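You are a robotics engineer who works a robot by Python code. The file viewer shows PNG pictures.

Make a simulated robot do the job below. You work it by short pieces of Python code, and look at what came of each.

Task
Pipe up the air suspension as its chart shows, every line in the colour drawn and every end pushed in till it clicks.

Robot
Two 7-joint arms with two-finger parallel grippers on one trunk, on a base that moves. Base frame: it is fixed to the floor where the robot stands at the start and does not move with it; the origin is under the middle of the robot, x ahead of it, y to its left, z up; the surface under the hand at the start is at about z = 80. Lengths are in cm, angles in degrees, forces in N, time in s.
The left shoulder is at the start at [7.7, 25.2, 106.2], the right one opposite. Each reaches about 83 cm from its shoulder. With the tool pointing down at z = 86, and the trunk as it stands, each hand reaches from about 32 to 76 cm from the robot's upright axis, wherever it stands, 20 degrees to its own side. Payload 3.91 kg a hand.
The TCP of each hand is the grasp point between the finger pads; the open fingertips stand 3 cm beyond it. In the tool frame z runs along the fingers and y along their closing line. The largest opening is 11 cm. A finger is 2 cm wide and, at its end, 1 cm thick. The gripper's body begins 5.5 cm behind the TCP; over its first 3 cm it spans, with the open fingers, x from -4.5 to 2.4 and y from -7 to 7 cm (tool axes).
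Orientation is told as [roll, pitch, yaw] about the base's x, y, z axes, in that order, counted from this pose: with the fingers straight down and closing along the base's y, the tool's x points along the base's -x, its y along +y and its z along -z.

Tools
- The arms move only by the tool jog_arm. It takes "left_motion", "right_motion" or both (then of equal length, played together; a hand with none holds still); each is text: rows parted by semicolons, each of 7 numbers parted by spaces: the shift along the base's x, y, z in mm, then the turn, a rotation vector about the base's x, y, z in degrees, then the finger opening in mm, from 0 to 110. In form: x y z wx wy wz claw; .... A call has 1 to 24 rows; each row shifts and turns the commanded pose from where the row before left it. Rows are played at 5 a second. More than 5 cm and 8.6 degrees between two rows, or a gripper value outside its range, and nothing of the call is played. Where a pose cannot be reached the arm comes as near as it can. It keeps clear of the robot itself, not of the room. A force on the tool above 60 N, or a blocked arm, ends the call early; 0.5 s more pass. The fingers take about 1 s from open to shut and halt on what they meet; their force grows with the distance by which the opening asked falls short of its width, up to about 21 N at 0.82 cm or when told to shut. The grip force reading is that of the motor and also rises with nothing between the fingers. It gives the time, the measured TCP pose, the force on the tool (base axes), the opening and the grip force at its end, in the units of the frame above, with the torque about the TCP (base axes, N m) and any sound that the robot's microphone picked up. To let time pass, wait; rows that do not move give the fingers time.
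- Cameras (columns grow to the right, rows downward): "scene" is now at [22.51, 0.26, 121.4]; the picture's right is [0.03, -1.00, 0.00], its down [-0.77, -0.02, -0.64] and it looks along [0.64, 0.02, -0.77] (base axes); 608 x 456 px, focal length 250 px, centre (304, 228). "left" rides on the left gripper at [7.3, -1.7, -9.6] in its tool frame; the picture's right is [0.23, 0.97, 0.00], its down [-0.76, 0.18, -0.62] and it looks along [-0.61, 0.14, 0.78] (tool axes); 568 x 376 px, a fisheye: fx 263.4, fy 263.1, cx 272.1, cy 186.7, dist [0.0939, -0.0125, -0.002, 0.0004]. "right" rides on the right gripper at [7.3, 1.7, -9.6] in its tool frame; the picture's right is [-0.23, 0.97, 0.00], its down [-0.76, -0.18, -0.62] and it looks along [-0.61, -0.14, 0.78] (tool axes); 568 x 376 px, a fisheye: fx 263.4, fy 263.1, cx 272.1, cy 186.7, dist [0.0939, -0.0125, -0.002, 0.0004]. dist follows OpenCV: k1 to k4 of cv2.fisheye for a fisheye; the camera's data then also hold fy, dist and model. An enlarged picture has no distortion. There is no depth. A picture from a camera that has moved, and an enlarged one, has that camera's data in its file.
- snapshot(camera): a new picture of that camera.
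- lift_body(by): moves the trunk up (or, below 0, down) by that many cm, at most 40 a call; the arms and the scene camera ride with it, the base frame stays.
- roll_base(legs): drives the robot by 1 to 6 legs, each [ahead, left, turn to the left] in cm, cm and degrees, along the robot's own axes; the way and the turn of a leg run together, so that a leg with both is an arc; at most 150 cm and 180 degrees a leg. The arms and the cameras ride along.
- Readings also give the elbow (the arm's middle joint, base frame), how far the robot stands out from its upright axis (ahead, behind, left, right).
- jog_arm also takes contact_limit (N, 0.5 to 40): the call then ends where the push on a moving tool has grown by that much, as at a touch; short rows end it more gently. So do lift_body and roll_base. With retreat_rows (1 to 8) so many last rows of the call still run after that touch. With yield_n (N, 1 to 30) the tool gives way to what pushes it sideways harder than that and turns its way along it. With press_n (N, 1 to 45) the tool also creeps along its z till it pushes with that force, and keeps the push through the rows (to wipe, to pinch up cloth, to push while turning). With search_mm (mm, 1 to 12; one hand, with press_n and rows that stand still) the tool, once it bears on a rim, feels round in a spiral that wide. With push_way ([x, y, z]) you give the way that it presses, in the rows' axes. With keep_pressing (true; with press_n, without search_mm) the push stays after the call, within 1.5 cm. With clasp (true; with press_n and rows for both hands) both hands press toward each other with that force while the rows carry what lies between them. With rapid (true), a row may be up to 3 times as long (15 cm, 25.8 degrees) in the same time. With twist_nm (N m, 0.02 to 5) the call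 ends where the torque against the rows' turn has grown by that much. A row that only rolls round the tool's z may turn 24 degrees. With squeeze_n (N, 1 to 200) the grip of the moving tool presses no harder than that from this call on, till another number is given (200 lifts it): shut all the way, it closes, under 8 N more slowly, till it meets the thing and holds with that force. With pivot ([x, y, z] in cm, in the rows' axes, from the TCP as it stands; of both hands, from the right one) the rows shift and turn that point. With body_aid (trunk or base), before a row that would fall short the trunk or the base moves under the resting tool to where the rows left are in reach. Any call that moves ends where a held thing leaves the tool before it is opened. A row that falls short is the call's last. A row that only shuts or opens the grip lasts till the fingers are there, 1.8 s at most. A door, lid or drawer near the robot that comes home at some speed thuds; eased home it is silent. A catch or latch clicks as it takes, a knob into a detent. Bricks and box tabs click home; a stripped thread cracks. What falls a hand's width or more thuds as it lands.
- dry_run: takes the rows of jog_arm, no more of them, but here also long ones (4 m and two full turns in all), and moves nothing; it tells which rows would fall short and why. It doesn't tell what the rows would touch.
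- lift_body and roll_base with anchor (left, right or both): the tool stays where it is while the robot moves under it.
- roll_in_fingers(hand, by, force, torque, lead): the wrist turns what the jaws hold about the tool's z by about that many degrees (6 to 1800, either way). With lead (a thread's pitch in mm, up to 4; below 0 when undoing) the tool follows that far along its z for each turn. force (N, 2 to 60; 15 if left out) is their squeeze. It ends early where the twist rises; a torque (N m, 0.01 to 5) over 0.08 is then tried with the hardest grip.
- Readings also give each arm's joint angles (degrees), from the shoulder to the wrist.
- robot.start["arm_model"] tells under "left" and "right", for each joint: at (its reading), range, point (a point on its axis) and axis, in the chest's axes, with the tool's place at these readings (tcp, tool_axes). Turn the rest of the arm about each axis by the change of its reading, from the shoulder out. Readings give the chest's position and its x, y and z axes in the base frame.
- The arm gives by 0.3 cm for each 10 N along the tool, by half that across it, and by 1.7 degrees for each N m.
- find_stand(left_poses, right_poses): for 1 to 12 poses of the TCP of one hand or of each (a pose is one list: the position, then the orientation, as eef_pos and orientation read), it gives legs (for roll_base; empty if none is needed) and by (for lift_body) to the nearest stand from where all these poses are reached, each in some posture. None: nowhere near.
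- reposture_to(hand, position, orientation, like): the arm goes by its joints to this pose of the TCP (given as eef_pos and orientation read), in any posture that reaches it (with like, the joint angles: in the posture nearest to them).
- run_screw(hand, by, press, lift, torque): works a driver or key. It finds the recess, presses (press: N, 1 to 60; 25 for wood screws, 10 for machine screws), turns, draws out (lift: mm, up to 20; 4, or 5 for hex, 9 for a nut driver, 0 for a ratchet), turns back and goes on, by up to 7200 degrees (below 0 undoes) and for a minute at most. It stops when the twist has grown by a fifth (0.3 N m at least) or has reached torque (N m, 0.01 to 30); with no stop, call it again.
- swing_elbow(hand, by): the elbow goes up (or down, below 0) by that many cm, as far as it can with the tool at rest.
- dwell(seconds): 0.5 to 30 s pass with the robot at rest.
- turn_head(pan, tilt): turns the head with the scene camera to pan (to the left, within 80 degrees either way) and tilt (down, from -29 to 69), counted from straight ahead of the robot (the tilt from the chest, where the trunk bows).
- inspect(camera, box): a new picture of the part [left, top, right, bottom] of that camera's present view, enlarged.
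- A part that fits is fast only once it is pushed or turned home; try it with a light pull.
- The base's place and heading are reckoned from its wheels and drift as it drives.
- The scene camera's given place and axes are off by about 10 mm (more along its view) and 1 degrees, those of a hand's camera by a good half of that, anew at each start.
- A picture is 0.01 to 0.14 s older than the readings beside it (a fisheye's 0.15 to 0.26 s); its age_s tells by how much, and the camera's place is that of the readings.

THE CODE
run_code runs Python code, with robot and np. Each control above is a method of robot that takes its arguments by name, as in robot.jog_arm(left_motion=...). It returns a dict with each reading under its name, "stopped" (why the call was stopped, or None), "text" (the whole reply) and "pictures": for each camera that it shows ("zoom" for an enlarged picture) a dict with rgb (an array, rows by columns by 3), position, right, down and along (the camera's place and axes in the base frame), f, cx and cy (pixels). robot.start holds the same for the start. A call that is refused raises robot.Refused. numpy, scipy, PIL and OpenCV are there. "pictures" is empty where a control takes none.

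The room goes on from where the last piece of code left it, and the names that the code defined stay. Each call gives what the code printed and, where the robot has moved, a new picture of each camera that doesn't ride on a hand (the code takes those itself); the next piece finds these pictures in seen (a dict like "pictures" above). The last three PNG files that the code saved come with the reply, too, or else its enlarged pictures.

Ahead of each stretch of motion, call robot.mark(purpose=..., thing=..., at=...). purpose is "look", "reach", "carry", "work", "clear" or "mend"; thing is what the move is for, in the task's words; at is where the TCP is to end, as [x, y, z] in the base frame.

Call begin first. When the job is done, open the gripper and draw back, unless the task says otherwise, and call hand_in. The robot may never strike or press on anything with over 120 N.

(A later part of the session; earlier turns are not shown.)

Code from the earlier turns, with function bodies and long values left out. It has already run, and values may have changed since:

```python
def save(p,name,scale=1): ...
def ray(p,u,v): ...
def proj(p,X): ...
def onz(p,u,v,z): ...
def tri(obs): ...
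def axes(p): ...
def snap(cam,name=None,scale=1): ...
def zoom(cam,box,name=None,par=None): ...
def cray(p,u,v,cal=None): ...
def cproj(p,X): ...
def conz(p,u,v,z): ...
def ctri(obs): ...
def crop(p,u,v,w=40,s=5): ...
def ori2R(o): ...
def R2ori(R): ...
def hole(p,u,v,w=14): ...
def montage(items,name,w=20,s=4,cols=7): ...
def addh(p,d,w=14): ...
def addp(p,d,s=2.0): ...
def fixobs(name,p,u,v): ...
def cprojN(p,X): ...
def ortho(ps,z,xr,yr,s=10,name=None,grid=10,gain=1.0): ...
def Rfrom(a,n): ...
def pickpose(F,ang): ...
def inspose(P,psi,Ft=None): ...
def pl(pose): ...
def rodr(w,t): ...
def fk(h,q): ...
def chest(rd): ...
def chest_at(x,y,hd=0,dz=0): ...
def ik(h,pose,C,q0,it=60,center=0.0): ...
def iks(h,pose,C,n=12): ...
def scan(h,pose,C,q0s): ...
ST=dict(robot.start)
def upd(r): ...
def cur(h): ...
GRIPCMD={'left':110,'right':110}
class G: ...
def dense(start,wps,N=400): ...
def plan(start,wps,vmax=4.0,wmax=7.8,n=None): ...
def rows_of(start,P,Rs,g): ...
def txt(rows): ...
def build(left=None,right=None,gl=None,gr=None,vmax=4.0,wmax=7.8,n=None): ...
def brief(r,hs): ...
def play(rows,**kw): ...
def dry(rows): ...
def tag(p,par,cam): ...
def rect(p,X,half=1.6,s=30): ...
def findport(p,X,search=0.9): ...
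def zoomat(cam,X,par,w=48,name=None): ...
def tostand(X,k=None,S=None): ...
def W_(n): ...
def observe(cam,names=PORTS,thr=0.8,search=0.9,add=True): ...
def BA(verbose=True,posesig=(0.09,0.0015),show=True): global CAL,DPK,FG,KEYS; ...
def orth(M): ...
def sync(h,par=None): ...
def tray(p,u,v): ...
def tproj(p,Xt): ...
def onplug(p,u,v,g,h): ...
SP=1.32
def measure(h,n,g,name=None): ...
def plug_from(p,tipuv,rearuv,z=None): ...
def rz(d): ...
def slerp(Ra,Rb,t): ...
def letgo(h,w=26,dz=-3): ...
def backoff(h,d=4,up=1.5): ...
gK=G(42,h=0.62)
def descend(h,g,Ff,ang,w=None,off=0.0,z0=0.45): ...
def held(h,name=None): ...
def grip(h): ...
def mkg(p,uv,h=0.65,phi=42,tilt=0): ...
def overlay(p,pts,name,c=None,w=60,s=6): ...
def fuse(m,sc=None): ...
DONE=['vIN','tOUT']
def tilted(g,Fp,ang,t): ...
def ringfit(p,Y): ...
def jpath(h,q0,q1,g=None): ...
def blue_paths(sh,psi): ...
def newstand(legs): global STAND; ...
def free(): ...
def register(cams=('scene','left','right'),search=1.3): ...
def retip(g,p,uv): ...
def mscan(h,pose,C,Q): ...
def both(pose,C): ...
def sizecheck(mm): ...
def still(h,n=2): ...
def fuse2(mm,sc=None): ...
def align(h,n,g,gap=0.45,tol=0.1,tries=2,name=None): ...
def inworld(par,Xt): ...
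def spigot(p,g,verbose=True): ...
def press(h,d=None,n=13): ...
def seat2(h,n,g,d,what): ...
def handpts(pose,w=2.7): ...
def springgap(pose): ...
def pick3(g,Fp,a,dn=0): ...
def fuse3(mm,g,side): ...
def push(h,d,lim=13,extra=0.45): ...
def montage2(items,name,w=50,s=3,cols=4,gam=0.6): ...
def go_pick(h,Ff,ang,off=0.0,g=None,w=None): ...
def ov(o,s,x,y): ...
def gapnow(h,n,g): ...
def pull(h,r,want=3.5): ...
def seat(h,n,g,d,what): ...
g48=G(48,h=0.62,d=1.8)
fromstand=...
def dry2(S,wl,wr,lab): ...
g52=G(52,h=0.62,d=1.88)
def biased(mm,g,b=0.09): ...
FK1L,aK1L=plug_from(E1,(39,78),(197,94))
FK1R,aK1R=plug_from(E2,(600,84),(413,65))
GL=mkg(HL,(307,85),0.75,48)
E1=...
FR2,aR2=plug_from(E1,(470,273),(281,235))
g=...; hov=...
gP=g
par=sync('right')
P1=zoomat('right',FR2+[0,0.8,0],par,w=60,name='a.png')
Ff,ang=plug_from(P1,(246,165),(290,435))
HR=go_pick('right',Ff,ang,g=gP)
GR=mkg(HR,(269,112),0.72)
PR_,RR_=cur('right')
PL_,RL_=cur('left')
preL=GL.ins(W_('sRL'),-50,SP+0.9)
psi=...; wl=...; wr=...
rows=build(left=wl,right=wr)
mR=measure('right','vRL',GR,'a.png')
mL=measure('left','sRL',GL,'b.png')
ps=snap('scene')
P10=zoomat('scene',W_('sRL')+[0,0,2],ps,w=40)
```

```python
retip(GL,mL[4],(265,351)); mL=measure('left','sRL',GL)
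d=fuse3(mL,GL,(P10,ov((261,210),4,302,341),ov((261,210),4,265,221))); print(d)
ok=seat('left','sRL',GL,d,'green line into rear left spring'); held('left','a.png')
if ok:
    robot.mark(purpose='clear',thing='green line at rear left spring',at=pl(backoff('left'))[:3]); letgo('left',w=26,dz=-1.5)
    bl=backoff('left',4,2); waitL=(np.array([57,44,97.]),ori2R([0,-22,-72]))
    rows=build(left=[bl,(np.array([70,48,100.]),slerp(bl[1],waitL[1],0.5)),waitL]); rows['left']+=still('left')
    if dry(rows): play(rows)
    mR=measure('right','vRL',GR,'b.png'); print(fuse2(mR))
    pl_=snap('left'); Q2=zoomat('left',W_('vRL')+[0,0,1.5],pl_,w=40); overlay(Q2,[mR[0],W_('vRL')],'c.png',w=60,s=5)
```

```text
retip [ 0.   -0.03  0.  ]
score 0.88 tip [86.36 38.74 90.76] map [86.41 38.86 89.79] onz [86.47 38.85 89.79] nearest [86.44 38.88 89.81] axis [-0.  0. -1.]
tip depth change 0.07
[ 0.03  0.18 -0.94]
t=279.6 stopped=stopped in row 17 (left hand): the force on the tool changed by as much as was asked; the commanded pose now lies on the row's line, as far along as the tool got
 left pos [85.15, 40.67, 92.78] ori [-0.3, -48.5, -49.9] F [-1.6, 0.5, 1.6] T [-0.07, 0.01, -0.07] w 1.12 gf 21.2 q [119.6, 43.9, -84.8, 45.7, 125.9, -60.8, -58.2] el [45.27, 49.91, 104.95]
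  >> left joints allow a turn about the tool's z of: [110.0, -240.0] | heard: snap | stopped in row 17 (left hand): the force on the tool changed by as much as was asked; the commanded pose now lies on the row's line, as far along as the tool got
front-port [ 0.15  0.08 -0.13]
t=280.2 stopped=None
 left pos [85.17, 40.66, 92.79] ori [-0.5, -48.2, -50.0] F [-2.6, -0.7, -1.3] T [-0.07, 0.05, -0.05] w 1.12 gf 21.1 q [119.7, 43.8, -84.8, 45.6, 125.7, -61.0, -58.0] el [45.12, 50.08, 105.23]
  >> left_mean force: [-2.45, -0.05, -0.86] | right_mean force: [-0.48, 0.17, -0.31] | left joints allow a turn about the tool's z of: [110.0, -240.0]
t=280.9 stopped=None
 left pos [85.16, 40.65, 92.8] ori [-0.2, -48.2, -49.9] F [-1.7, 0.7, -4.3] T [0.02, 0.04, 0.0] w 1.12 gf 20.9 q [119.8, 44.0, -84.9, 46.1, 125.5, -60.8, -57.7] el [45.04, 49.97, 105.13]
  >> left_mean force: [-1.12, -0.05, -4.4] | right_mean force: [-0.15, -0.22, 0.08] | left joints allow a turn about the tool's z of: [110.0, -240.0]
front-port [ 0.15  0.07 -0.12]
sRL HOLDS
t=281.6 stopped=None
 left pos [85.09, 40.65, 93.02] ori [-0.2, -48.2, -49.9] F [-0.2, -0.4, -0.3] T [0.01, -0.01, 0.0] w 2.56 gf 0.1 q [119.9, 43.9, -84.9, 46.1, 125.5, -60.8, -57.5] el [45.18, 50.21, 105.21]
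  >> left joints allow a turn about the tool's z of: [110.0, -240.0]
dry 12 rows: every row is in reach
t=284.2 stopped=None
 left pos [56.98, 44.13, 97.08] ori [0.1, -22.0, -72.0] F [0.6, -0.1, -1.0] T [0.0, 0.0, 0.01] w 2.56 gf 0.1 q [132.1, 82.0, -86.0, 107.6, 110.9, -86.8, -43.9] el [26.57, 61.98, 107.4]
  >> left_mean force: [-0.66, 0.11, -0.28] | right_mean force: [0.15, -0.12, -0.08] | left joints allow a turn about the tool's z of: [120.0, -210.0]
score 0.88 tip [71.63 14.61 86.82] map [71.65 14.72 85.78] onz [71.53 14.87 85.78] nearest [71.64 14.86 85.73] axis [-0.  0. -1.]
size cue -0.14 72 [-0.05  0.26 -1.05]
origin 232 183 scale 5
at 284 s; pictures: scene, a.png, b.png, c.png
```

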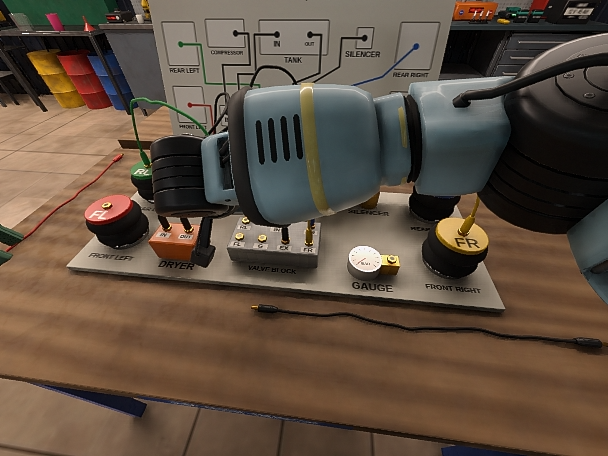

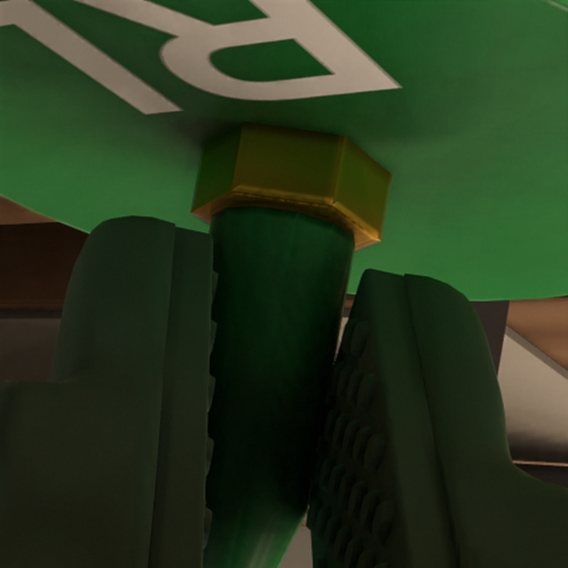

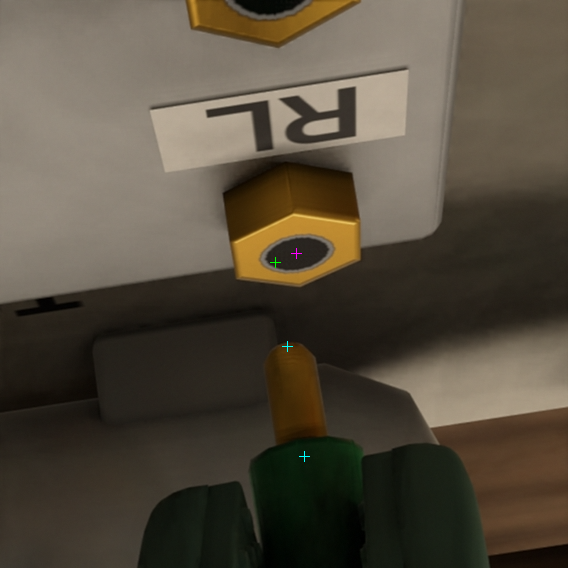

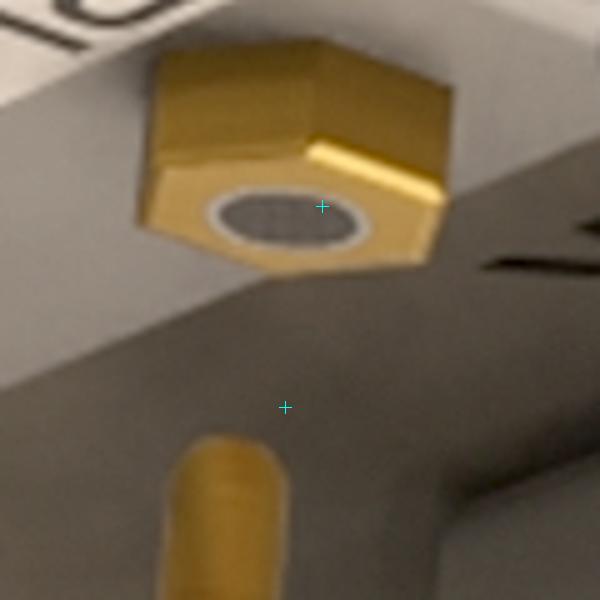

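```python
import inspect as _i
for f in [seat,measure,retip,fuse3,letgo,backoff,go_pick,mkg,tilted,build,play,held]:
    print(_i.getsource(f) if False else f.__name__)
retip(GR,mR[4],(289,346)); mR=measure('right','vRL',GR); d=fuse3(mR,GR,(Q2,ov((232,183),5,289,219),ov((232,183),5,231,445))); print(d)
```

```text
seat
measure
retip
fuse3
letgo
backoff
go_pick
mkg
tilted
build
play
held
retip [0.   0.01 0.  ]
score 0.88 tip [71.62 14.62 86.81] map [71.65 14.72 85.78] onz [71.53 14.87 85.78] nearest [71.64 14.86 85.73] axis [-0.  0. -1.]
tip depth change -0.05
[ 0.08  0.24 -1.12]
at 284 s; pictures: 976_zoom.png
```

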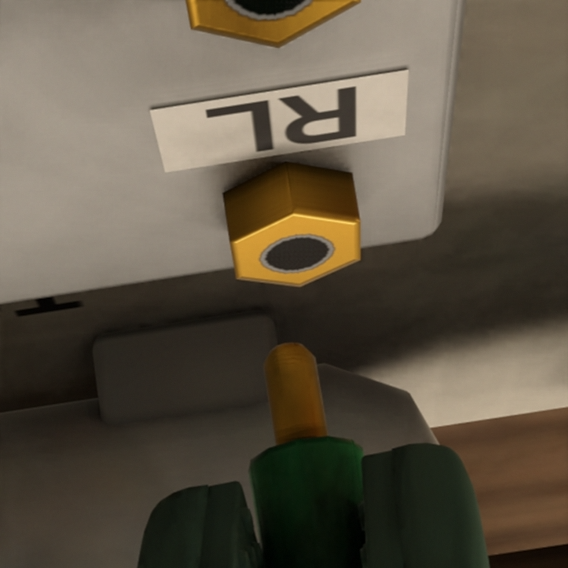

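```python
r=seat('right','vRL',GR,d,'green line into valve block RL')
```

```text
t=287.9 stopped=stopped in row 16 (right hand): the force on the tool changed by as much as was asked; the commanded pose now lies on the row's line, as far along as the tool got
 right pos [69.64, 14.74, 88.97] ori [0.6, -42.9, -0.5] F [-2.4, -0.6, 2.8] T [-0.03, -0.01, 0.0] w 1.16 gf 20.8 q [131.5, -7.0, -106.1, 81.0, 57.7, -74.9, 97.0] el [51.04, -14.65, 110.51]
  >> right joints allow a turn about the tool's z of: [120.0, -70.0] | heard: snap | stopped in row 16 (right hand): the force on the tool changed by as much as was asked; the commanded pose now lies on the row's line, as far along as the tool got
front-port [ 0.02  0.05 -0.08]
t=288.6 stopped=None
 right pos [69.68, 14.84, 89.02] ori [-0.1, -41.9, 0.1] F [-0.3, 1.6, -8.0] T [0.07, 0.16, 0.02] w 1.16 gf 20.8 q [131.5, -7.1, -105.7, 80.4, 58.7, -75.2, 95.8] el [50.9, -14.18, 110.36]
  >> left_mean force: [0.13, 0.08, -0.25] | right_mean force: [0.23, 0.64, -6.91] | right joints allow a turn about the tool's z of: [120.0, -80.0]
front-port [ 0.    0.13 -0.06]
vRL HOLDS
at 289 s; pictures: scene
```

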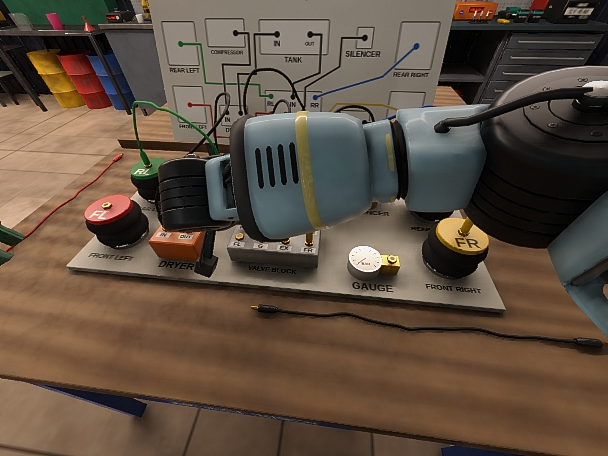

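```python
import inspect as _i
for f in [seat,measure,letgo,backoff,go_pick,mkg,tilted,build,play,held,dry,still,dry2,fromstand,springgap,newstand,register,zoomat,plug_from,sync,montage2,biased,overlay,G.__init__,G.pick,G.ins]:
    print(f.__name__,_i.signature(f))
print(DONE)
held('right','a.png')
import dis,io
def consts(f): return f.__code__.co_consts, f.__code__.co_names
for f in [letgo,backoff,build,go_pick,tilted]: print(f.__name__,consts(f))
```

```text
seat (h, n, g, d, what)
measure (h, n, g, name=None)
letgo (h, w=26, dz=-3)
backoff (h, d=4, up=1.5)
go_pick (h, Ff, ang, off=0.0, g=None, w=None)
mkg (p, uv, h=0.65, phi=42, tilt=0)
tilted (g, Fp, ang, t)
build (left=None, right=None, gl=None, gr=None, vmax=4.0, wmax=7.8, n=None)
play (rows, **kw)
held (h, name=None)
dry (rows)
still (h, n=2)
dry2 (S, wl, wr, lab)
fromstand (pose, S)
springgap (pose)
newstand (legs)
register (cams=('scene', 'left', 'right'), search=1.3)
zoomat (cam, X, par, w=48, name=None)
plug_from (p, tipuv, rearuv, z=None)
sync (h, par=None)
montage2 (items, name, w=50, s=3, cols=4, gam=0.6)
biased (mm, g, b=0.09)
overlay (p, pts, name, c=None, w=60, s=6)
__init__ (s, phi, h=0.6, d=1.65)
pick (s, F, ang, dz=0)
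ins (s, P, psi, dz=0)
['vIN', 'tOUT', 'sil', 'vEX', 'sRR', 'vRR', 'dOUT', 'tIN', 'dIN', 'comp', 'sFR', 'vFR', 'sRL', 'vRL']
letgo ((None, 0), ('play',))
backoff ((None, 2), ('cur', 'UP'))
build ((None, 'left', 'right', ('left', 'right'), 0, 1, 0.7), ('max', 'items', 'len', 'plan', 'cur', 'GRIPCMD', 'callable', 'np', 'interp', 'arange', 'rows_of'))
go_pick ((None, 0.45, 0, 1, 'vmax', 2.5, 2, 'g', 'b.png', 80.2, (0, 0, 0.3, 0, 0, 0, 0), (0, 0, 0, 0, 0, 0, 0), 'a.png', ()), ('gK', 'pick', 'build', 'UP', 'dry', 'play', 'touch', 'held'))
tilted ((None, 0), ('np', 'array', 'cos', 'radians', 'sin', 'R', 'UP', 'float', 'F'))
at 289 s; pictures: a.png
```

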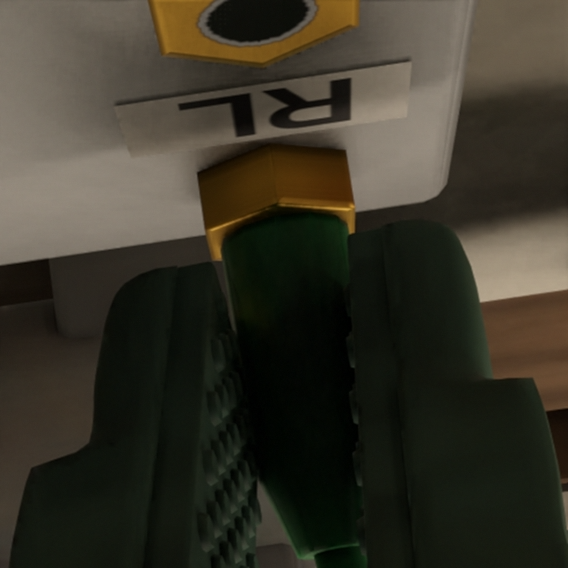

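```python
print(FK1L,FK1R, W_('vG'),W_('gau'))
for g in (gK,g48,g52):
    print(pl(g.pick(FK1L,83)),pl(g.pick(FK1R,-97)))
print(pl(gK.ins(W_('vG'),-10,SP+.9)),pl(gK.ins(W_('gau'),40,SP+.9)))
print(pl(tilted(gK,[55,11,86],100,45)))
print(pl(cur('left')),pl(cur('right')),GRIPCMD)
print(pl(backoff('right')))
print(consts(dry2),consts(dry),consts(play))
print(robot.start['arm_model']['left'])
```

```text
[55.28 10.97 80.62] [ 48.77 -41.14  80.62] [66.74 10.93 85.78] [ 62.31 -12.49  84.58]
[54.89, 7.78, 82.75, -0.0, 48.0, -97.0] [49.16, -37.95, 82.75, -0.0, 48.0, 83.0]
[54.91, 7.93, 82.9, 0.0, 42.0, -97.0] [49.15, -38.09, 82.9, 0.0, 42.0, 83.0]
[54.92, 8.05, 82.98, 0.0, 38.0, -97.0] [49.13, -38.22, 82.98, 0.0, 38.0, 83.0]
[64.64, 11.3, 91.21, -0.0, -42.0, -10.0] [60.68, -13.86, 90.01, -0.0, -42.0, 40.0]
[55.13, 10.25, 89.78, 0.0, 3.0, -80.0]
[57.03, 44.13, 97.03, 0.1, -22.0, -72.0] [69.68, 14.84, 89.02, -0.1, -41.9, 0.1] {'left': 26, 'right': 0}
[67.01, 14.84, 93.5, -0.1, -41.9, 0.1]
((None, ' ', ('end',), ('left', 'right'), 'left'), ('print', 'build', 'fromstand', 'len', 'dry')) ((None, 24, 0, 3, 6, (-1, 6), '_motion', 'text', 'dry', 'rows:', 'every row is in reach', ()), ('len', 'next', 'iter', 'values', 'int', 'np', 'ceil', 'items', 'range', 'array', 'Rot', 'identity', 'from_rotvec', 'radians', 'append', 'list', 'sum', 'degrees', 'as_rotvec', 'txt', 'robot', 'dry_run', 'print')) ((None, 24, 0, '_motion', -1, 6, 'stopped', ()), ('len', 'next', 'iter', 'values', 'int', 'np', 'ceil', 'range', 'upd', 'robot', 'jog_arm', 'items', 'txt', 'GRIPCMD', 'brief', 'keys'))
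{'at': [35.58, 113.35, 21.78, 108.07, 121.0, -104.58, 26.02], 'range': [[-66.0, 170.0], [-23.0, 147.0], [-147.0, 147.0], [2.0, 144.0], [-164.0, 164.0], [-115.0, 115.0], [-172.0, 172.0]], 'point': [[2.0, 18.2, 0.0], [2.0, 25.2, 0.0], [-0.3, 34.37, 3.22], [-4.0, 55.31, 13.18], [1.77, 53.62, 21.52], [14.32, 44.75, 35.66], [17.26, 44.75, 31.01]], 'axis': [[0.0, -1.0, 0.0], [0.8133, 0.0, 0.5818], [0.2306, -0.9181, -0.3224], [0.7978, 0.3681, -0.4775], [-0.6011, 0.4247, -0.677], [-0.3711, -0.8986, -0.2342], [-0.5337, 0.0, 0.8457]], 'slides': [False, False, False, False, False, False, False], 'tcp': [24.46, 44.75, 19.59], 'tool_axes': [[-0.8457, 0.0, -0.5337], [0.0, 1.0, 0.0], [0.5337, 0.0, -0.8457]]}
at 289 s; pictures: none, as the robot has not moved
```

```python
def PO(p,o): return (np.array(p,float),ori2R(o))
print(type(cur('left')),type(cur('left')[1]))
def upz(p,dz): return (p[0]+np.array([0,0,dz]),p[1])
R1=backoff('right',5,1.5); R2=PO([58,8,96],[0,-30,8]); RW=PO([52,-36,95],[0,5,65])
for g in (gK,g48):
    print('phi',g.phi if hasattr(g,'phi') else '')
    Lh=g.pick(FK1L,83,5); Lp=g.pick(FK1L,83); Lt=tilted(g,[53,10,87],115,50)
    Rh=g.pick(FK1R,-97,5); Rp=g.pick(FK1R,-97); Rt=tilted(g,[51,-30,88],-115,45)
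    Lpre=g.ins(W_('vG'),-10,SP+.9); Rpre=g.ins(W_('gau'),40,SP+.9)
    L0=cur('left')
    rows=build(left=[L0,L0,PO([56,30,96],[0,0,-80]),Lh,Lp,Lt,Lt,Lt,Lt],right=[R1,R2,RW,RW,RW,RW,Rh,Rp,Rt])
    print(len(rows['left'])); 
    dry(build(left=[Lh,Lp,Lt],right=[R1,R2,RW]))
    dry(build(left=[Lt],right=[RW,Rh,Rp]))
    dry(build(left=[Lt,Lpre,g.ins(W_('vG'),-10,0)],right=[RW,Rt,Rpre]))
```

```text
<class 'tuple'> <class 'numpy.ndarray'>
phi 42
32
dry 22 rows: left hand would fall short: row 8, 9, 11, 12 (row 8: the arm would meet the other arm; short by 0.3 cm and 1.0 degrees; the last pose is in reach with the trunk moved by 15.0 cm; with body_aid the robot looks for a place from which the rows are in reach)
right hand would fall short: row 11 (row 11: the arm would meet the other arm; short by 2.2 cm and 3.0 degrees; another posture of the arm reaches the last pose; with body_aid the robot looks for a place from which the rows are in reach)
dry 24 rows: every row is in reach
dry 26 rows: every row is in reach
phi 48
31
dry 22 rows: left hand would fall short: row 9, 10, 12 (row 9: the arm would meet the other arm; short by 1.6 cm and 3.0 degrees; the last pose is in reach with the trunk moved by 15.0 cm; with body_aid the robot looks for a place from which the rows are in reach)
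right hand would fall short: row 12 (row 12: the arm would meet the other arm; short by 2.1 cm and 3.0 degrees; another posture of the arm reaches the last pose; with body_aid the robot looks for a place from which the rows are in reach)
dry 23 rows: every row is in reach
dry 26 rows: every row is in reach
at 289 s; pictures: scene
```

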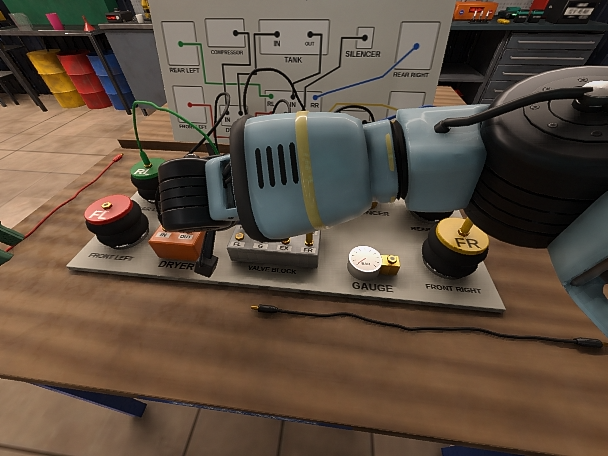

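```python
g=gK
robot.mark(purpose='clear',thing='green line at valve block RL',at=[66.3,14.8,94.2])
letgo('right',26,-1.5)
R1=backoff('right',5,1.5); R2=PO([58,8,96],[0,-30,8]); RW=PO([52,-36,95],[0,5,65])
Lh=g.pick(FK1L,83,5)
ra=build(right=[R1,R2,RW]); la=build(left=[PO([56,28,95],[0,10,-85]),Lh])
print(len(ra['right']),len(la['left']),ra['right'][0],la['left'][0])
def pad(rows,pre,tot,w):
    rows=[list(r) for r in rows]
    z=lambda c:[0,0,0,0,0,0,c]
    out=[z(w) for _ in range(pre)]+rows
    out+= [z(out[-1][6]) for _ in range(tot-len(out))]
    return out
pre=9; tot=max(len(ra['right']),pre+len(la['left']))+2
rows={'left':pad(la['left'],pre,tot,26),'right':pad(ra['right'],0,tot,26)}
print(tot); print(dry(rows))
```

```text
t=289.3 stopped=None
 right pos [69.65, 14.75, 89.3] ori [-0.1, -41.9, 0.0] F [1.0, -0.1, 0.3] T [0.0, -0.06, 0.03] w 2.63 gf 0.0 q [131.6, -6.9, -105.6, 80.5, 58.8, -75.3, 95.7] el [50.98, -14.52, 110.48]
  >> right joints allow a turn about the tool's z of: [120.0, -80.0]
17 12 [np.float64(-8.685469310213279), np.float64(0.05632318676942916), np.float64(19.81241425414268), np.float64(0.0), np.float64(0.0), np.float64(0.0), np.float64(26.0)] [np.float64(-1.1662858288125477), np.float64(-17.5989474919173), np.float64(-0.4264386542401155), np.float64(3.5558583785372826), np.float64(0.7351146145367186), np.float64(-1.4346763147920671), np.float64(26.0)]
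23
dry 23 rows: every row is in reach
True
at 289 s; pictures: scene
```

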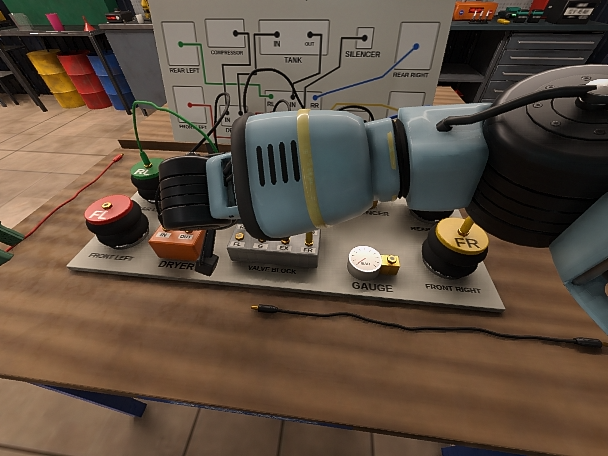

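```python
robot.mark(purpose='reach',thing='last black line (valve block G to gauge)',at=[round(float(v),1) for v in Lh[0]])
r=play(rows)
zoomat('left',FK1L,'left' if False else None,name='a.png') if False else None
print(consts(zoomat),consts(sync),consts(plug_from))
```

```text
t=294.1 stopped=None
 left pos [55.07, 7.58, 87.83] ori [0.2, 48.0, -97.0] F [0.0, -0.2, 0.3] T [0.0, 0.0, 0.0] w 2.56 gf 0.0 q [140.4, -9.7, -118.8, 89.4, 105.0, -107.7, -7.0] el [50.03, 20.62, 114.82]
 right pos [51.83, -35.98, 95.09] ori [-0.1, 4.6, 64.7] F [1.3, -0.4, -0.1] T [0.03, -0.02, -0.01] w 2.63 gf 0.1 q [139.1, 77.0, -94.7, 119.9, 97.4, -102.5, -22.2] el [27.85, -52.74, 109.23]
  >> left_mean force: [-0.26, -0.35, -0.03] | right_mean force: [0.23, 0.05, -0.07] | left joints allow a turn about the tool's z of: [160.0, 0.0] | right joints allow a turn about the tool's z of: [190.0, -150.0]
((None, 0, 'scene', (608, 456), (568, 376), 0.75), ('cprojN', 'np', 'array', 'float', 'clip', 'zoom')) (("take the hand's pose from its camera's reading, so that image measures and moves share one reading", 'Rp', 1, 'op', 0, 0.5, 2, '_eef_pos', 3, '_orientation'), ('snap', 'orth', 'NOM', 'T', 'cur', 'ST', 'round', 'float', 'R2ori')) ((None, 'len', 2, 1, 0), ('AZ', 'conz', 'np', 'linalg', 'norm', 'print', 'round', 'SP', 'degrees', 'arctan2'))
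at 294 s; pictures: scene
```

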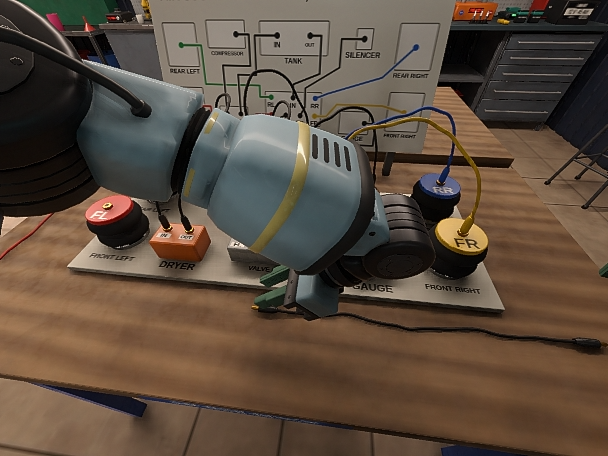

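```python
par=sync('left'); print(type(par), par.keys() if hasattr(par,'keys') else par)
p=zoomat('left',FK1L-np.array([0.1,0.9,0]),par,w=70,name='a.png'); print(p['rgb'].shape)
```

```text
<class 'dict'> dict_keys(['position', 'right', 'down', 'along', 'f', 'cx', 'cy', 'fy', 'dist', 'model', 'age_s', 'rgb', 'cam', 'Rp', 'op', 'stand'])
(568, 568, 3)
at 294 s; pictures: a.png
```

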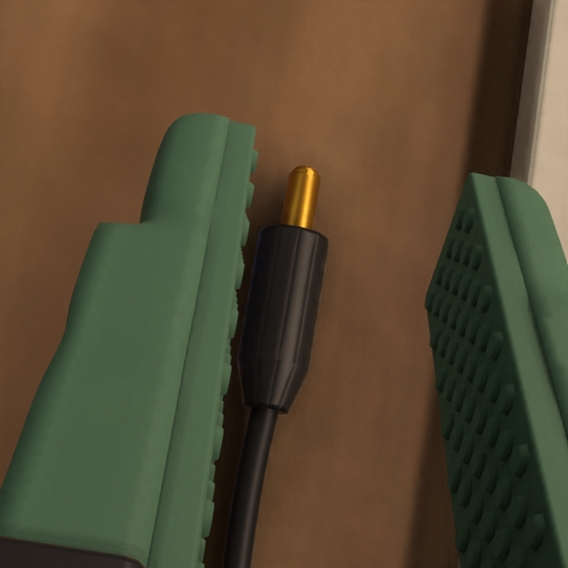

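```python
Ff,ang=plug_from(p,(305,168),(264,404)); print(Ff,ang,FK1L)
```

```text
len 4.44
[55.19 11.15 80.62] 82.56133396620832 [55.28 10.97 80.62]
at 294 s; pictures: none, as the robot has not moved
```

```python
robot.mark(purpose='reach',thing='black line, valve block G end',at=[round(float(v),1) for v in gK.pick(Ff,ang)[0]])
pic=go_pick('left',Ff,ang,g=gK)
```

```text
dry 4 rows: every row is in reach
t=295.3 stopped=None
 left pos [54.75, 8.09, 82.98] ori [0.0, 48.1, -97.4] F [0.1, 0.4, -0.4] T [-0.03, -0.01, 0.01] w 2.56 gf 0.1 q [135.8, -11.0, -122.7, 88.8, 102.1, -104.0, -5.3] el [50.61, 20.15, 111.96]
  >> left joints allow a turn about the tool's z of: [160.0, -10.0]
t=296.7 stopped=stopped in row 4 (left hand): the force on the tool changed by as much as was asked; the commanded pose now lies on the row's line, as far along as the tool got
 left pos [54.65, 8.11, 82.65] ori [0.0, 48.1, -97.5] F [0.8, -0.1, 0.4] T [0.01, -0.03, 0.03] w 2.56 gf 0.0 q [135.4, -11.0, -122.8, 88.8, 101.9, -103.9, -5.1] el [50.55, 19.86, 111.82]
  >> left joints allow a turn about the tool's z of: [160.0, -20.0] | stopped in row 4 (left hand): the force on the tool changed by as much as was asked; the commanded pose now lies on the row's line, as far along as the tool got
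corner [54.85  9.66 79.9 ]
t=297.9 stopped=None
 left pos [54.64, 8.17, 82.72] ori [0.1, 48.1, -97.5] F [-0.3, 0.6, -0.1] T [-0.03, 0.02, 0.04] w 1.18 gf 21.1 q [135.4, -10.9, -122.8, 89.0, 101.8, -103.8, -5.1] el [50.42, 20.02, 112.03]
  >> left joints allow a turn about the tool's z of: [160.0, -20.0]
at 298 s; pictures: scene, b.png, a.png
```

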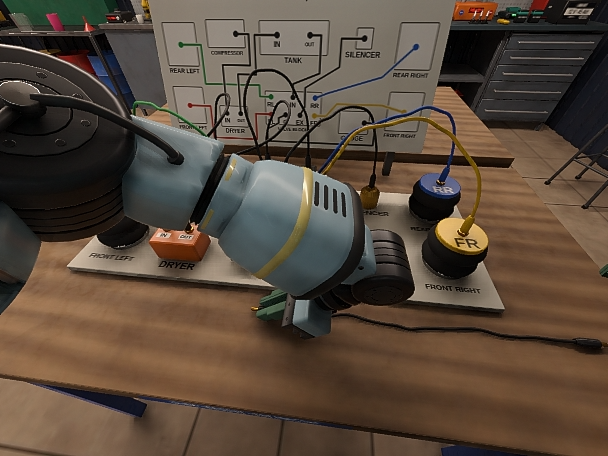

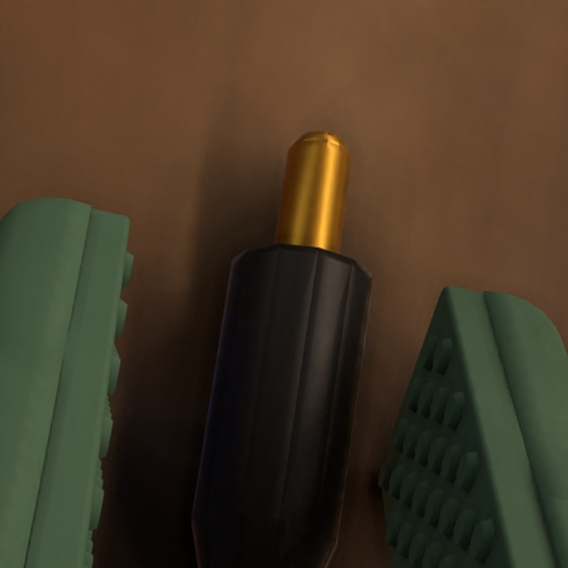

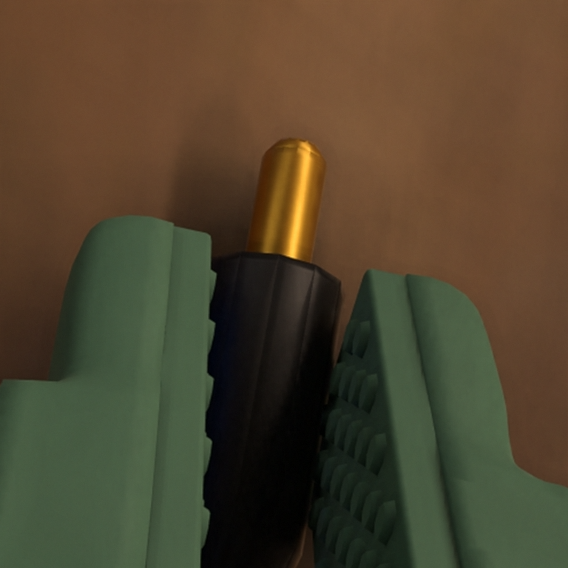

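```python
GL=mkg(pic,(296,143),0.73,42); print(vars(GL))
Lt=tilted(GL,[55,8,86.5],115,52); Rh=gK.pick(FK1R,-97,5)
print(pl(Lt))
rows=build(left=[upz(cur('left'),2.5),Lt],right=[Rh],gr=26)
for h in rows: rows[h]=[list(r) for r in rows[h]]+[[0,0,0,0,0,0,rows[h][-1][6]]]*2
print(rows['left'][-1],rows['right'][-1])
if dry(rows):
    robot.mark(purpose='reach',thing='black line, gauge end (left hand lifts the other end)',at=[round(float(v),1) for v in Rh[0]])
    play(rows)
    par=sync('right'); p=zoomat('right',FK1R+np.array([0.1,0.9,0]),par,w=70,name='a.png')
```

```text
tip tool [1.34 0.01 4.51] along 2.69
{'phi': 42, 'a': array([0.67, 0.  , 0.74]), 'n': array([ 0.74,  0.  , -0.67]), 'F': array([0.46, 0.  , 3.53])}
[55.09, 7.81, 90.05, 0.0, -4.0, -65.0]
[0, 0, 0, 0, 0, 0, np.float64(0.0)] [0, 0, 0, 0, 0, 0, np.float64(26.0)]
dry 12 rows: every row is in reach
t=300.4 stopped=None
 left pos [55.27, 7.69, 90.17] ori [-0.5, -4.1, -65.2] F [-0.2, 0.6, -0.6] T [0.03, 0.0, 0.0] w 1.18 gf 20.8 q [140.7, 22.2, -104.8, 111.0, 102.4, -73.1, 20.7] el [49.81, 38.62, 115.44]
 right pos [49.17, -37.88, 87.68] ori [0.2, 48.0, 83.0] F [0.3, 0.1, -0.7] T [0.01, 0.0, 0.0] w 2.63 gf 0.1 q [144.1, 59.6, -126.7, 129.1, 73.5, -115.6, -17.7] el [36.59, -48.76, 111.47]
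  >> left_mean force: [0.12, -0.22, -0.49] | right_mean force: [-0.26, -0.61, -0.45] | left joints allow a turn about the tool's z of: [190.0, -170.0] | right joints allow a turn about the tool's z of: [190.0, -150.0]
at 300 s; pictures: scene, a.png
```

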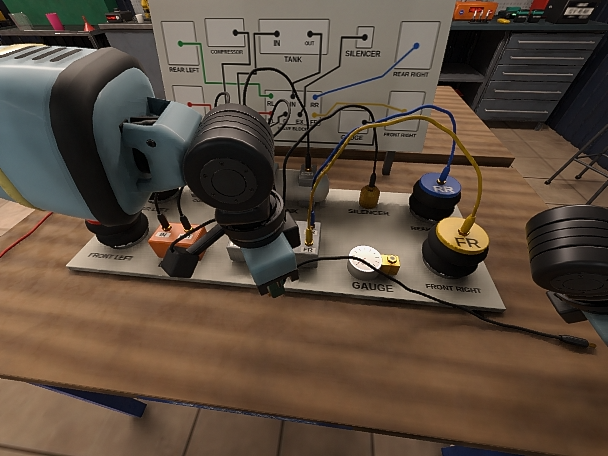

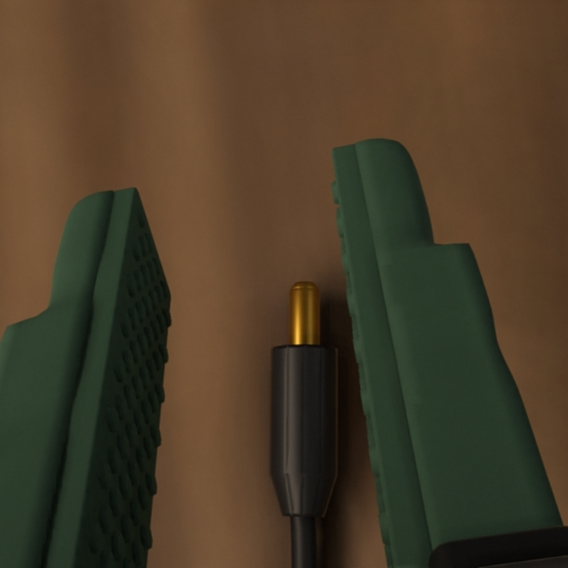

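```python
Ff,ang=plug_from(p,(304,284),(303,513)); print(Ff,ang,FK1R)
print(ST['left_eef_pos'] if 'left_eef_pos' in ST else ST.keys())
dry(build(right=[gK.pick(Ff,ang,1),gK.pick(Ff,ang)]))
dry(build(right=[g48.pick(Ff,ang,1),g48.pick(Ff,ang)]))
```

```text
len 4.39
[ 48.81 -39.    80.62] -106.23046713620573 [ 48.77 -41.14  80.62]
[55.27, 7.69, 90.17]
dry 3 rows: every row is in reach
dry 3 rows: every row is in reach
at 300 s; pictures: scene
```

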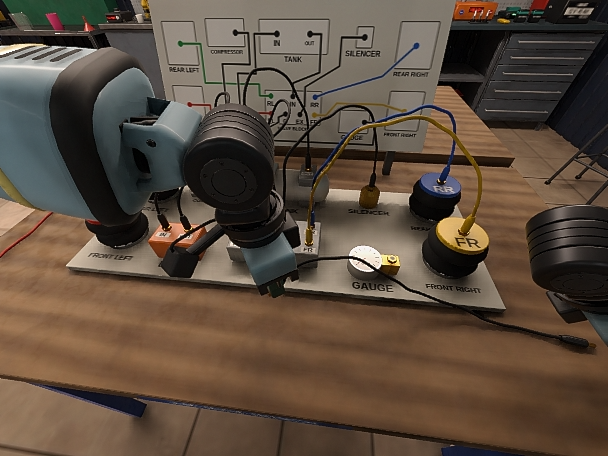

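```python
robot.mark(purpose='reach',thing='black line, gauge end',at=[round(float(v),1) for v in gK.pick(Ff,ang)[0]])
pic=go_pick('right',Ff,ang,g=gK)
```

```text
dry 4 rows: every row is in reach
t=301.6 stopped=None
 right pos [49.74, -35.93, 83.26] ori [-0.3, 48.2, 73.4] F [-0.2, -0.2, -0.2] T [0.0, 0.0, 0.02] w 2.63 gf 0.1 q [136.2, 52.9, -126.3, 121.6, 78.2, -112.2, -6.5] el [40.04, -46.46, 109.59]
  >> right joints allow a turn about the tool's z of: [180.0, -160.0]
t=303.4 stopped=stopped in row 7 (right hand): the force on the tool changed by as much as was asked; the commanded pose now lies on the row's line, as far along as the tool got
 right pos [49.81, -35.93, 82.81] ori [-0.4, 48.1, 73.5] F [0.3, -0.3, 0.3] T [-0.02, -0.01, 0.0] w 2.63 gf 0.0 q [135.4, 52.7, -126.3, 121.2, 77.6, -111.7, -6.4] el [40.34, -46.45, 109.35]
  >> right joints allow a turn about the tool's z of: [180.0, -160.0] | stopped in row 7 (right hand): the force on the tool changed by as much as was asked; the commanded pose now lies on the row's line, as far along as the tool got
corner [ 49.39 -37.44  80.06]
t=304.2 stopped=None
 right pos [49.81, -35.94, 82.8] ori [-0.4, 48.1, 73.5] F [0.2, -0.2, 0.4] T [-0.01, 0.02, -0.01] w 1.16 gf 20.8 q [135.4, 52.7, -126.3, 121.2, 77.6, -111.6, -6.4] el [40.34, -46.45, 109.35]
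  >> right joints allow a turn about the tool's z of: [180.0, -160.0]
at 304 s; pictures: scene, b.png, a.png
```

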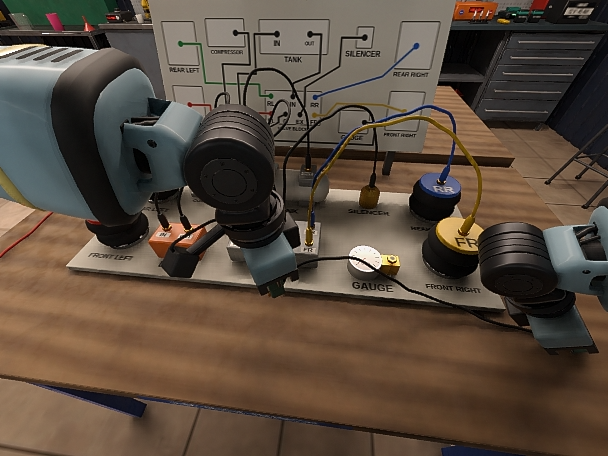

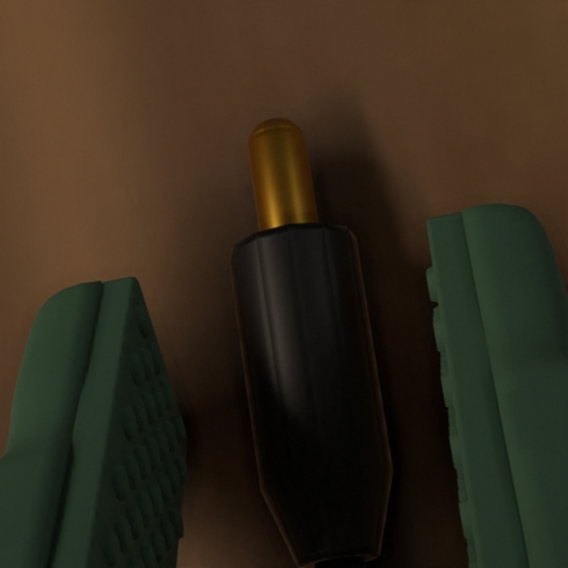

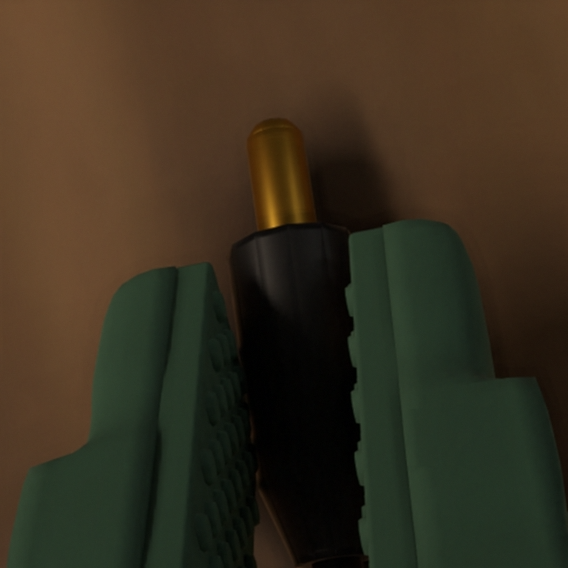

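```python
GR=mkg(pic,(275,121),0.73,42)
print(W_('sFR'),W_('vEX'),W_('vFR'))
for psl,psr in [(-10,20),(-10,30),(-10,40),(-20,30),(0,40)]:
    Lpre=GL.ins(W_('vG'),psl,SP+.9); Rpre=GR.ins(W_('gau'),psr,SP+.9)
    Lm=(Lpre[0]+np.array([-4,0,1.5]),Lpre[1]); Rm=(Rpre[0]+np.array([-3.5,-2,1.5]),Rpre[1])
    Rt=tilted(GR,[51,-27,88],-120,45)
    print(psl,psr,springgap(GR.ins(W_('gau'),psr,0)))
    dry(build(left=[Lm,Lpre,GL.ins(W_('vG'),psl,0)],right=[upz(cur('right'),2.5),Rt,Rm,Rpre,GR.ins(W_('gau'),psr,0)]))
```

```text
tip tool [1.53 0.07 4.71] along 2.96
[ 63.89 -23.69  89.79] [66.18  6.58 85.77] [65.62  2.21 85.77]
-10 20 {'sFL': np.float64(45.2), 'sRL': np.float64(49.5), 'sFR': np.float64(2.0), 'sRR': np.float64(13.2), 'table': np.float64(7.8)}
dry 18 rows: every row is in reach
-10 30 {'sFL': np.float64(46.3), 'sRL': np.float64(50.7), 'sFR': np.float64(0.9), 'sRR': np.float64(12.1), 'table': np.float64(7.8)}
dry 17 rows: every row is in reach
-10 40 {'sFL': np.float64(47.5), 'sRL': np.float64(52.0), 'sFR': np.float64(0.9), 'sRR': np.float64(11.3), 'table': np.float64(7.8)}
dry 16 rows: every row is in reach
-20 30 {'sFL': np.float64(46.3), 'sRL': np.float64(50.7), 'sFR': np.float64(0.9), 'sRR': np.float64(12.1), 'table': np.float64(7.8)}
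dry 17 rows: every row is in reach
0 40 {'sFL': np.float64(47.5), 'sRL': np.float64(52.0), 'sFR': np.float64(0.9), 'sRR': np.float64(11.3), 'table': np.float64(7.8)}
dry 16 rows: every row is in reach
at 304 s; pictures: scene
```

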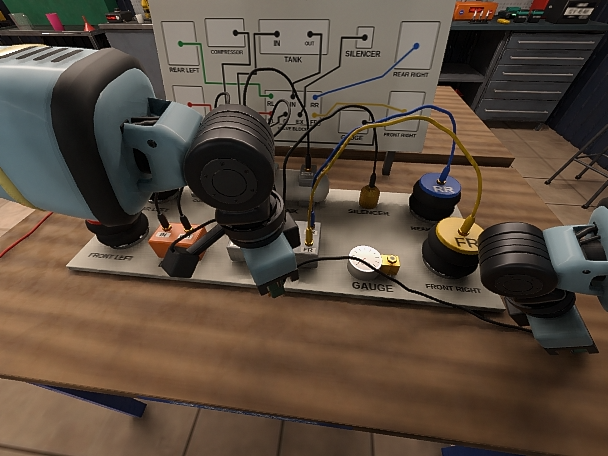

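```python
for psl,psr in [(-10,10),(-10,0),(-15,5),(-20,0),(-20,10)]:
    Lpre=GL.ins(W_('vG'),psl,SP+.9); Rpre=GR.ins(W_('gau'),psr,SP+.9)
    Lm=(Lpre[0]+np.array([-4,0,1.5]),Lpre[1]); Rm=(Rpre[0]+np.array([-4,-1,1.5]),Rpre[1])
    Rt=tilted(GR,[51,-25,88],-135,45)
    print(psl,psr,springgap(GR.ins(W_('gau'),psr,0)),springgap(Rt)['sFR'],springgap(Rm)['sFR'])
    dry(build(left=[Lm,Lpre,GL.ins(W_('vG'),psl,0)],right=[upz(cur('right'),2.5),Rt,Rm,Rpre,GR.ins(W_('gau'),psr,0)]))
print(pl(Rt),pl(Rm))
```

```text
-10 10 {'sFL': np.float64(44.2), 'sRL': np.float64(48.3), 'sFR': np.float64(3.7), 'sRR': np.float64(14.3), 'table': np.float64(7.8)} 7.6 8.5
dry 18 rows: every row is in reach
-10 0 {'sFL': np.float64(43.4), 'sRL': np.float64(47.3), 'sFR': np.float64(5.4), 'sRR': np.float64(15.5), 'table': np.float64(7.8)} 7.6 9.9
dry 19 rows: every row is in reach
-15 5 {'sFL': np.float64(43.8), 'sRL': np.float64(47.8), 'sFR': np.float64(4.5), 'sRR': np.float64(14.9), 'table': np.float64(7.8)} 7.6 9.2
dry 18 rows: every row is in reach
-20 0 {'sFL': np.float64(43.4), 'sRL': np.float64(47.3), 'sFR': np.float64(5.4), 'sRR': np.float64(15.5), 'table': np.float64(7.8)} 7.6 9.9
dry 19 rows: every row is in reach
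-20 10 {'sFL': np.float64(44.2), 'sRL': np.float64(48.3), 'sFR': np.float64(3.7), 'sRR': np.float64(14.3), 'table': np.float64(7.8)} 7.6 8.5
dry 18 rows: every row is in reach
[51.59, -24.41, 91.7, 0.0, 3.0, 45.0] [56.32, -13.84, 91.5, 0.0, -42.0, 10.0]
at 304 s; pictures: scene
```

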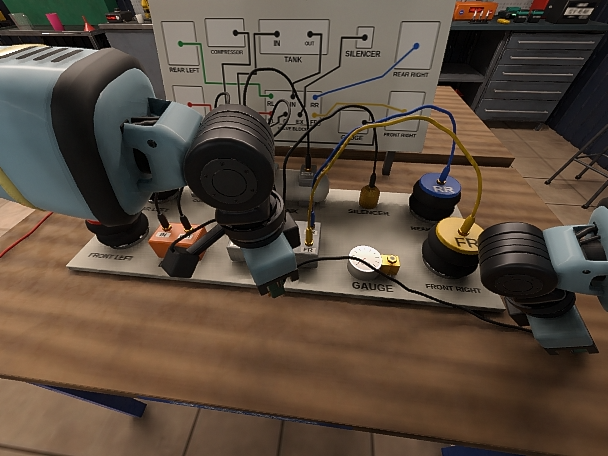

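```python
psl,psr=-10,10
Lpre=GL.ins(W_('vG'),psl,SP+.9); Rpre=GR.ins(W_('gau'),psr,SP+.9)
Lm=(Lpre[0]+np.array([-4,0,1.2]),Lpre[1]); Rm=(Rpre[0]+np.array([-4,-1,1.5]),Rpre[1])
Rt=tilted(GR,[51,-25,88],-135,45)
L0=cur('left')
Lq=tilted(GL,[58,9,88],145,72)
rows=build(left=[Lq,Lm,Lpre],right=[upz(cur('right'),2.5),Rt,Rm,Rpre])
for h in rows: rows[h]=[list(r) for r in rows[h]]+[[0,0,0,0,0,0,rows[h][-1][6]]]*2
if dry(rows):
    robot.mark(purpose='carry',thing='black line to valve block G and gauge',at=[round(float(v),1) for v in Lpre[0]])
    play(rows)
    mL=measure('left','vG',GL,'a.png'); mR=measure('right','gau',GR,'b.png')
```

```text
dry 19 rows: every row is in reach
t=308.2 stopped=None
 left pos [64.65, 11.46, 91.01] ori [-0.3, -42.0, -9.8] F [0.3, 0.5, -0.1] T [0.01, 0.0, -0.01] w 1.18 gf 21.3 q [139.4, 29.6, -110.6, 121.4, 52.4, -69.3, 94.0] el [48.47, 42.86, 114.13]
 right pos [60.13, -12.79, 89.83] ori [0.2, -42.0, 10.0] F [-0.5, 0.3, -0.6] T [-0.02, 0.01, 0.01] w 1.16 gf 21.2 q [132.3, 49.7, -105.5, 135.4, 46.4, -71.9, 85.1] el [41.9, -44.97, 109.52]
  >> left_mean force: [0.19, 0.28, -0.49] | right_mean force: [0.19, -0.67, -0.86] | left joints allow a turn about the tool's z of: [290.0, -160.0] | right joints allow a turn about the tool's z of: [160.0, -280.0]
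score 0.87 tip [66.75 11.04 86.69] map [66.74 10.93 85.78] onz [66.9  10.92 85.78] nearest [66.78 10.92 85.85] axis [-0. -0. -1.]
score 0.86 tip [ 62.2  -12.49  85.45] map [ 62.31 -12.49  84.58] onz [ 62.32 -12.39  84.58] nearest [ 62.31 -12.39  84.59] axis [-0.  0. -1.]
at 309 s; pictures: scene, a.png, b.png
```

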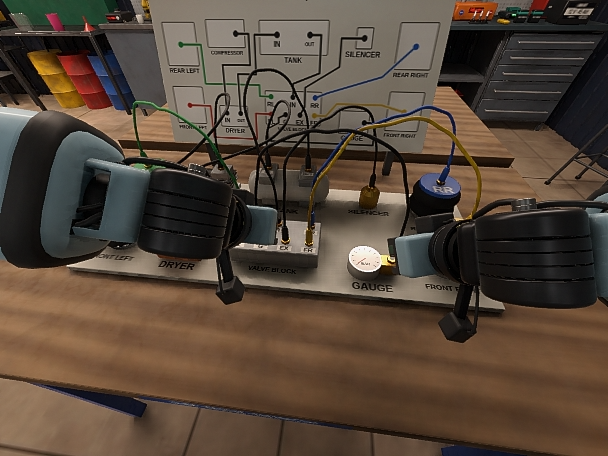

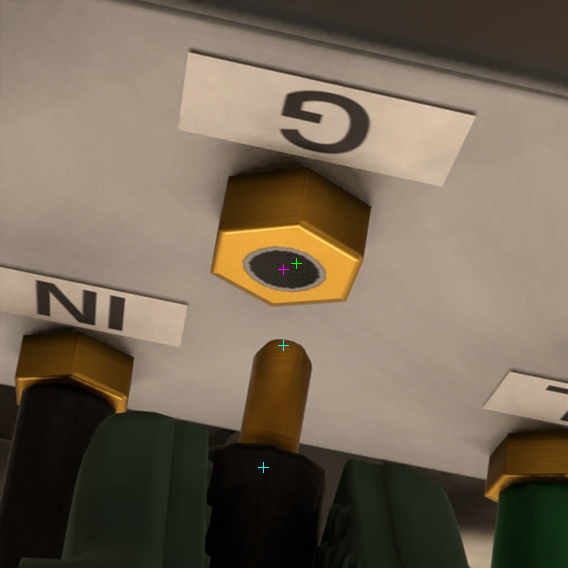

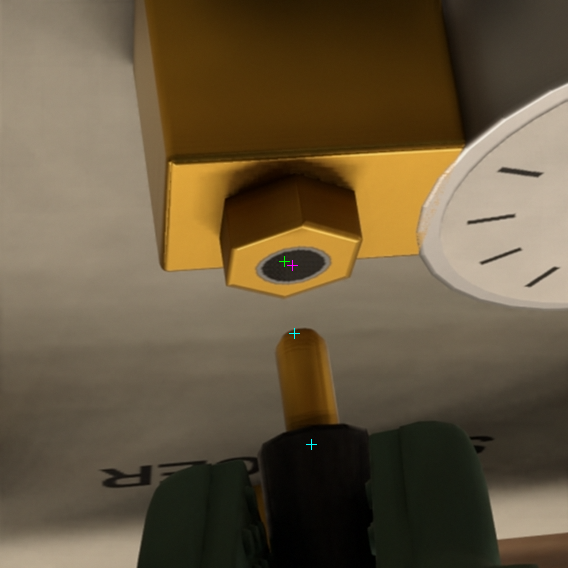

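```python
retip(GL,mL[4],(283,343)); retip(GR,mR[4],(299,331))
mL=measure('left','vG',GL,'c.png'); mR=measure('right','gau',GR,'c.png')
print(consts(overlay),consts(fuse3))
pr=sync('right'); plf=sync('left')
Q1=zoomat('right',W_('vG')+[0,0,.5],pr,w=36,name='a.png'); Q2=zoomat('left',W_('gau')+[0,0,.5],plf,w=36,name='b.png')
print(biased(mL,GL),biased(mR,GR))
```

```text
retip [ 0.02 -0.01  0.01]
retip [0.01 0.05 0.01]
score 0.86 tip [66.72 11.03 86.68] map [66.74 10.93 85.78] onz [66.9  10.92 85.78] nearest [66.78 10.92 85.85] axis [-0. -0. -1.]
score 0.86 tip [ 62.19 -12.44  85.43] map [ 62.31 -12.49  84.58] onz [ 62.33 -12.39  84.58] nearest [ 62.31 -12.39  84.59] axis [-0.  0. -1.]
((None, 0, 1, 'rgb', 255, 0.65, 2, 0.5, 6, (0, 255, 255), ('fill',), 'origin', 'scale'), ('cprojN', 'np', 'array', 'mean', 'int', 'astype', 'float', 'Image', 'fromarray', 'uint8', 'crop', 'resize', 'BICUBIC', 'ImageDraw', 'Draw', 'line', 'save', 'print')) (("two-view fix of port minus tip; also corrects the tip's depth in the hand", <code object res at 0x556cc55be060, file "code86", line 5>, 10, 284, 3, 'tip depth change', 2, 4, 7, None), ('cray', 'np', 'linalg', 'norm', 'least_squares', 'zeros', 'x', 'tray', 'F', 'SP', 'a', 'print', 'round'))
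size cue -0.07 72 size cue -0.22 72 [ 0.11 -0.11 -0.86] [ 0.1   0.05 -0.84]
at 309 s; pictures: c.png, a.png
```

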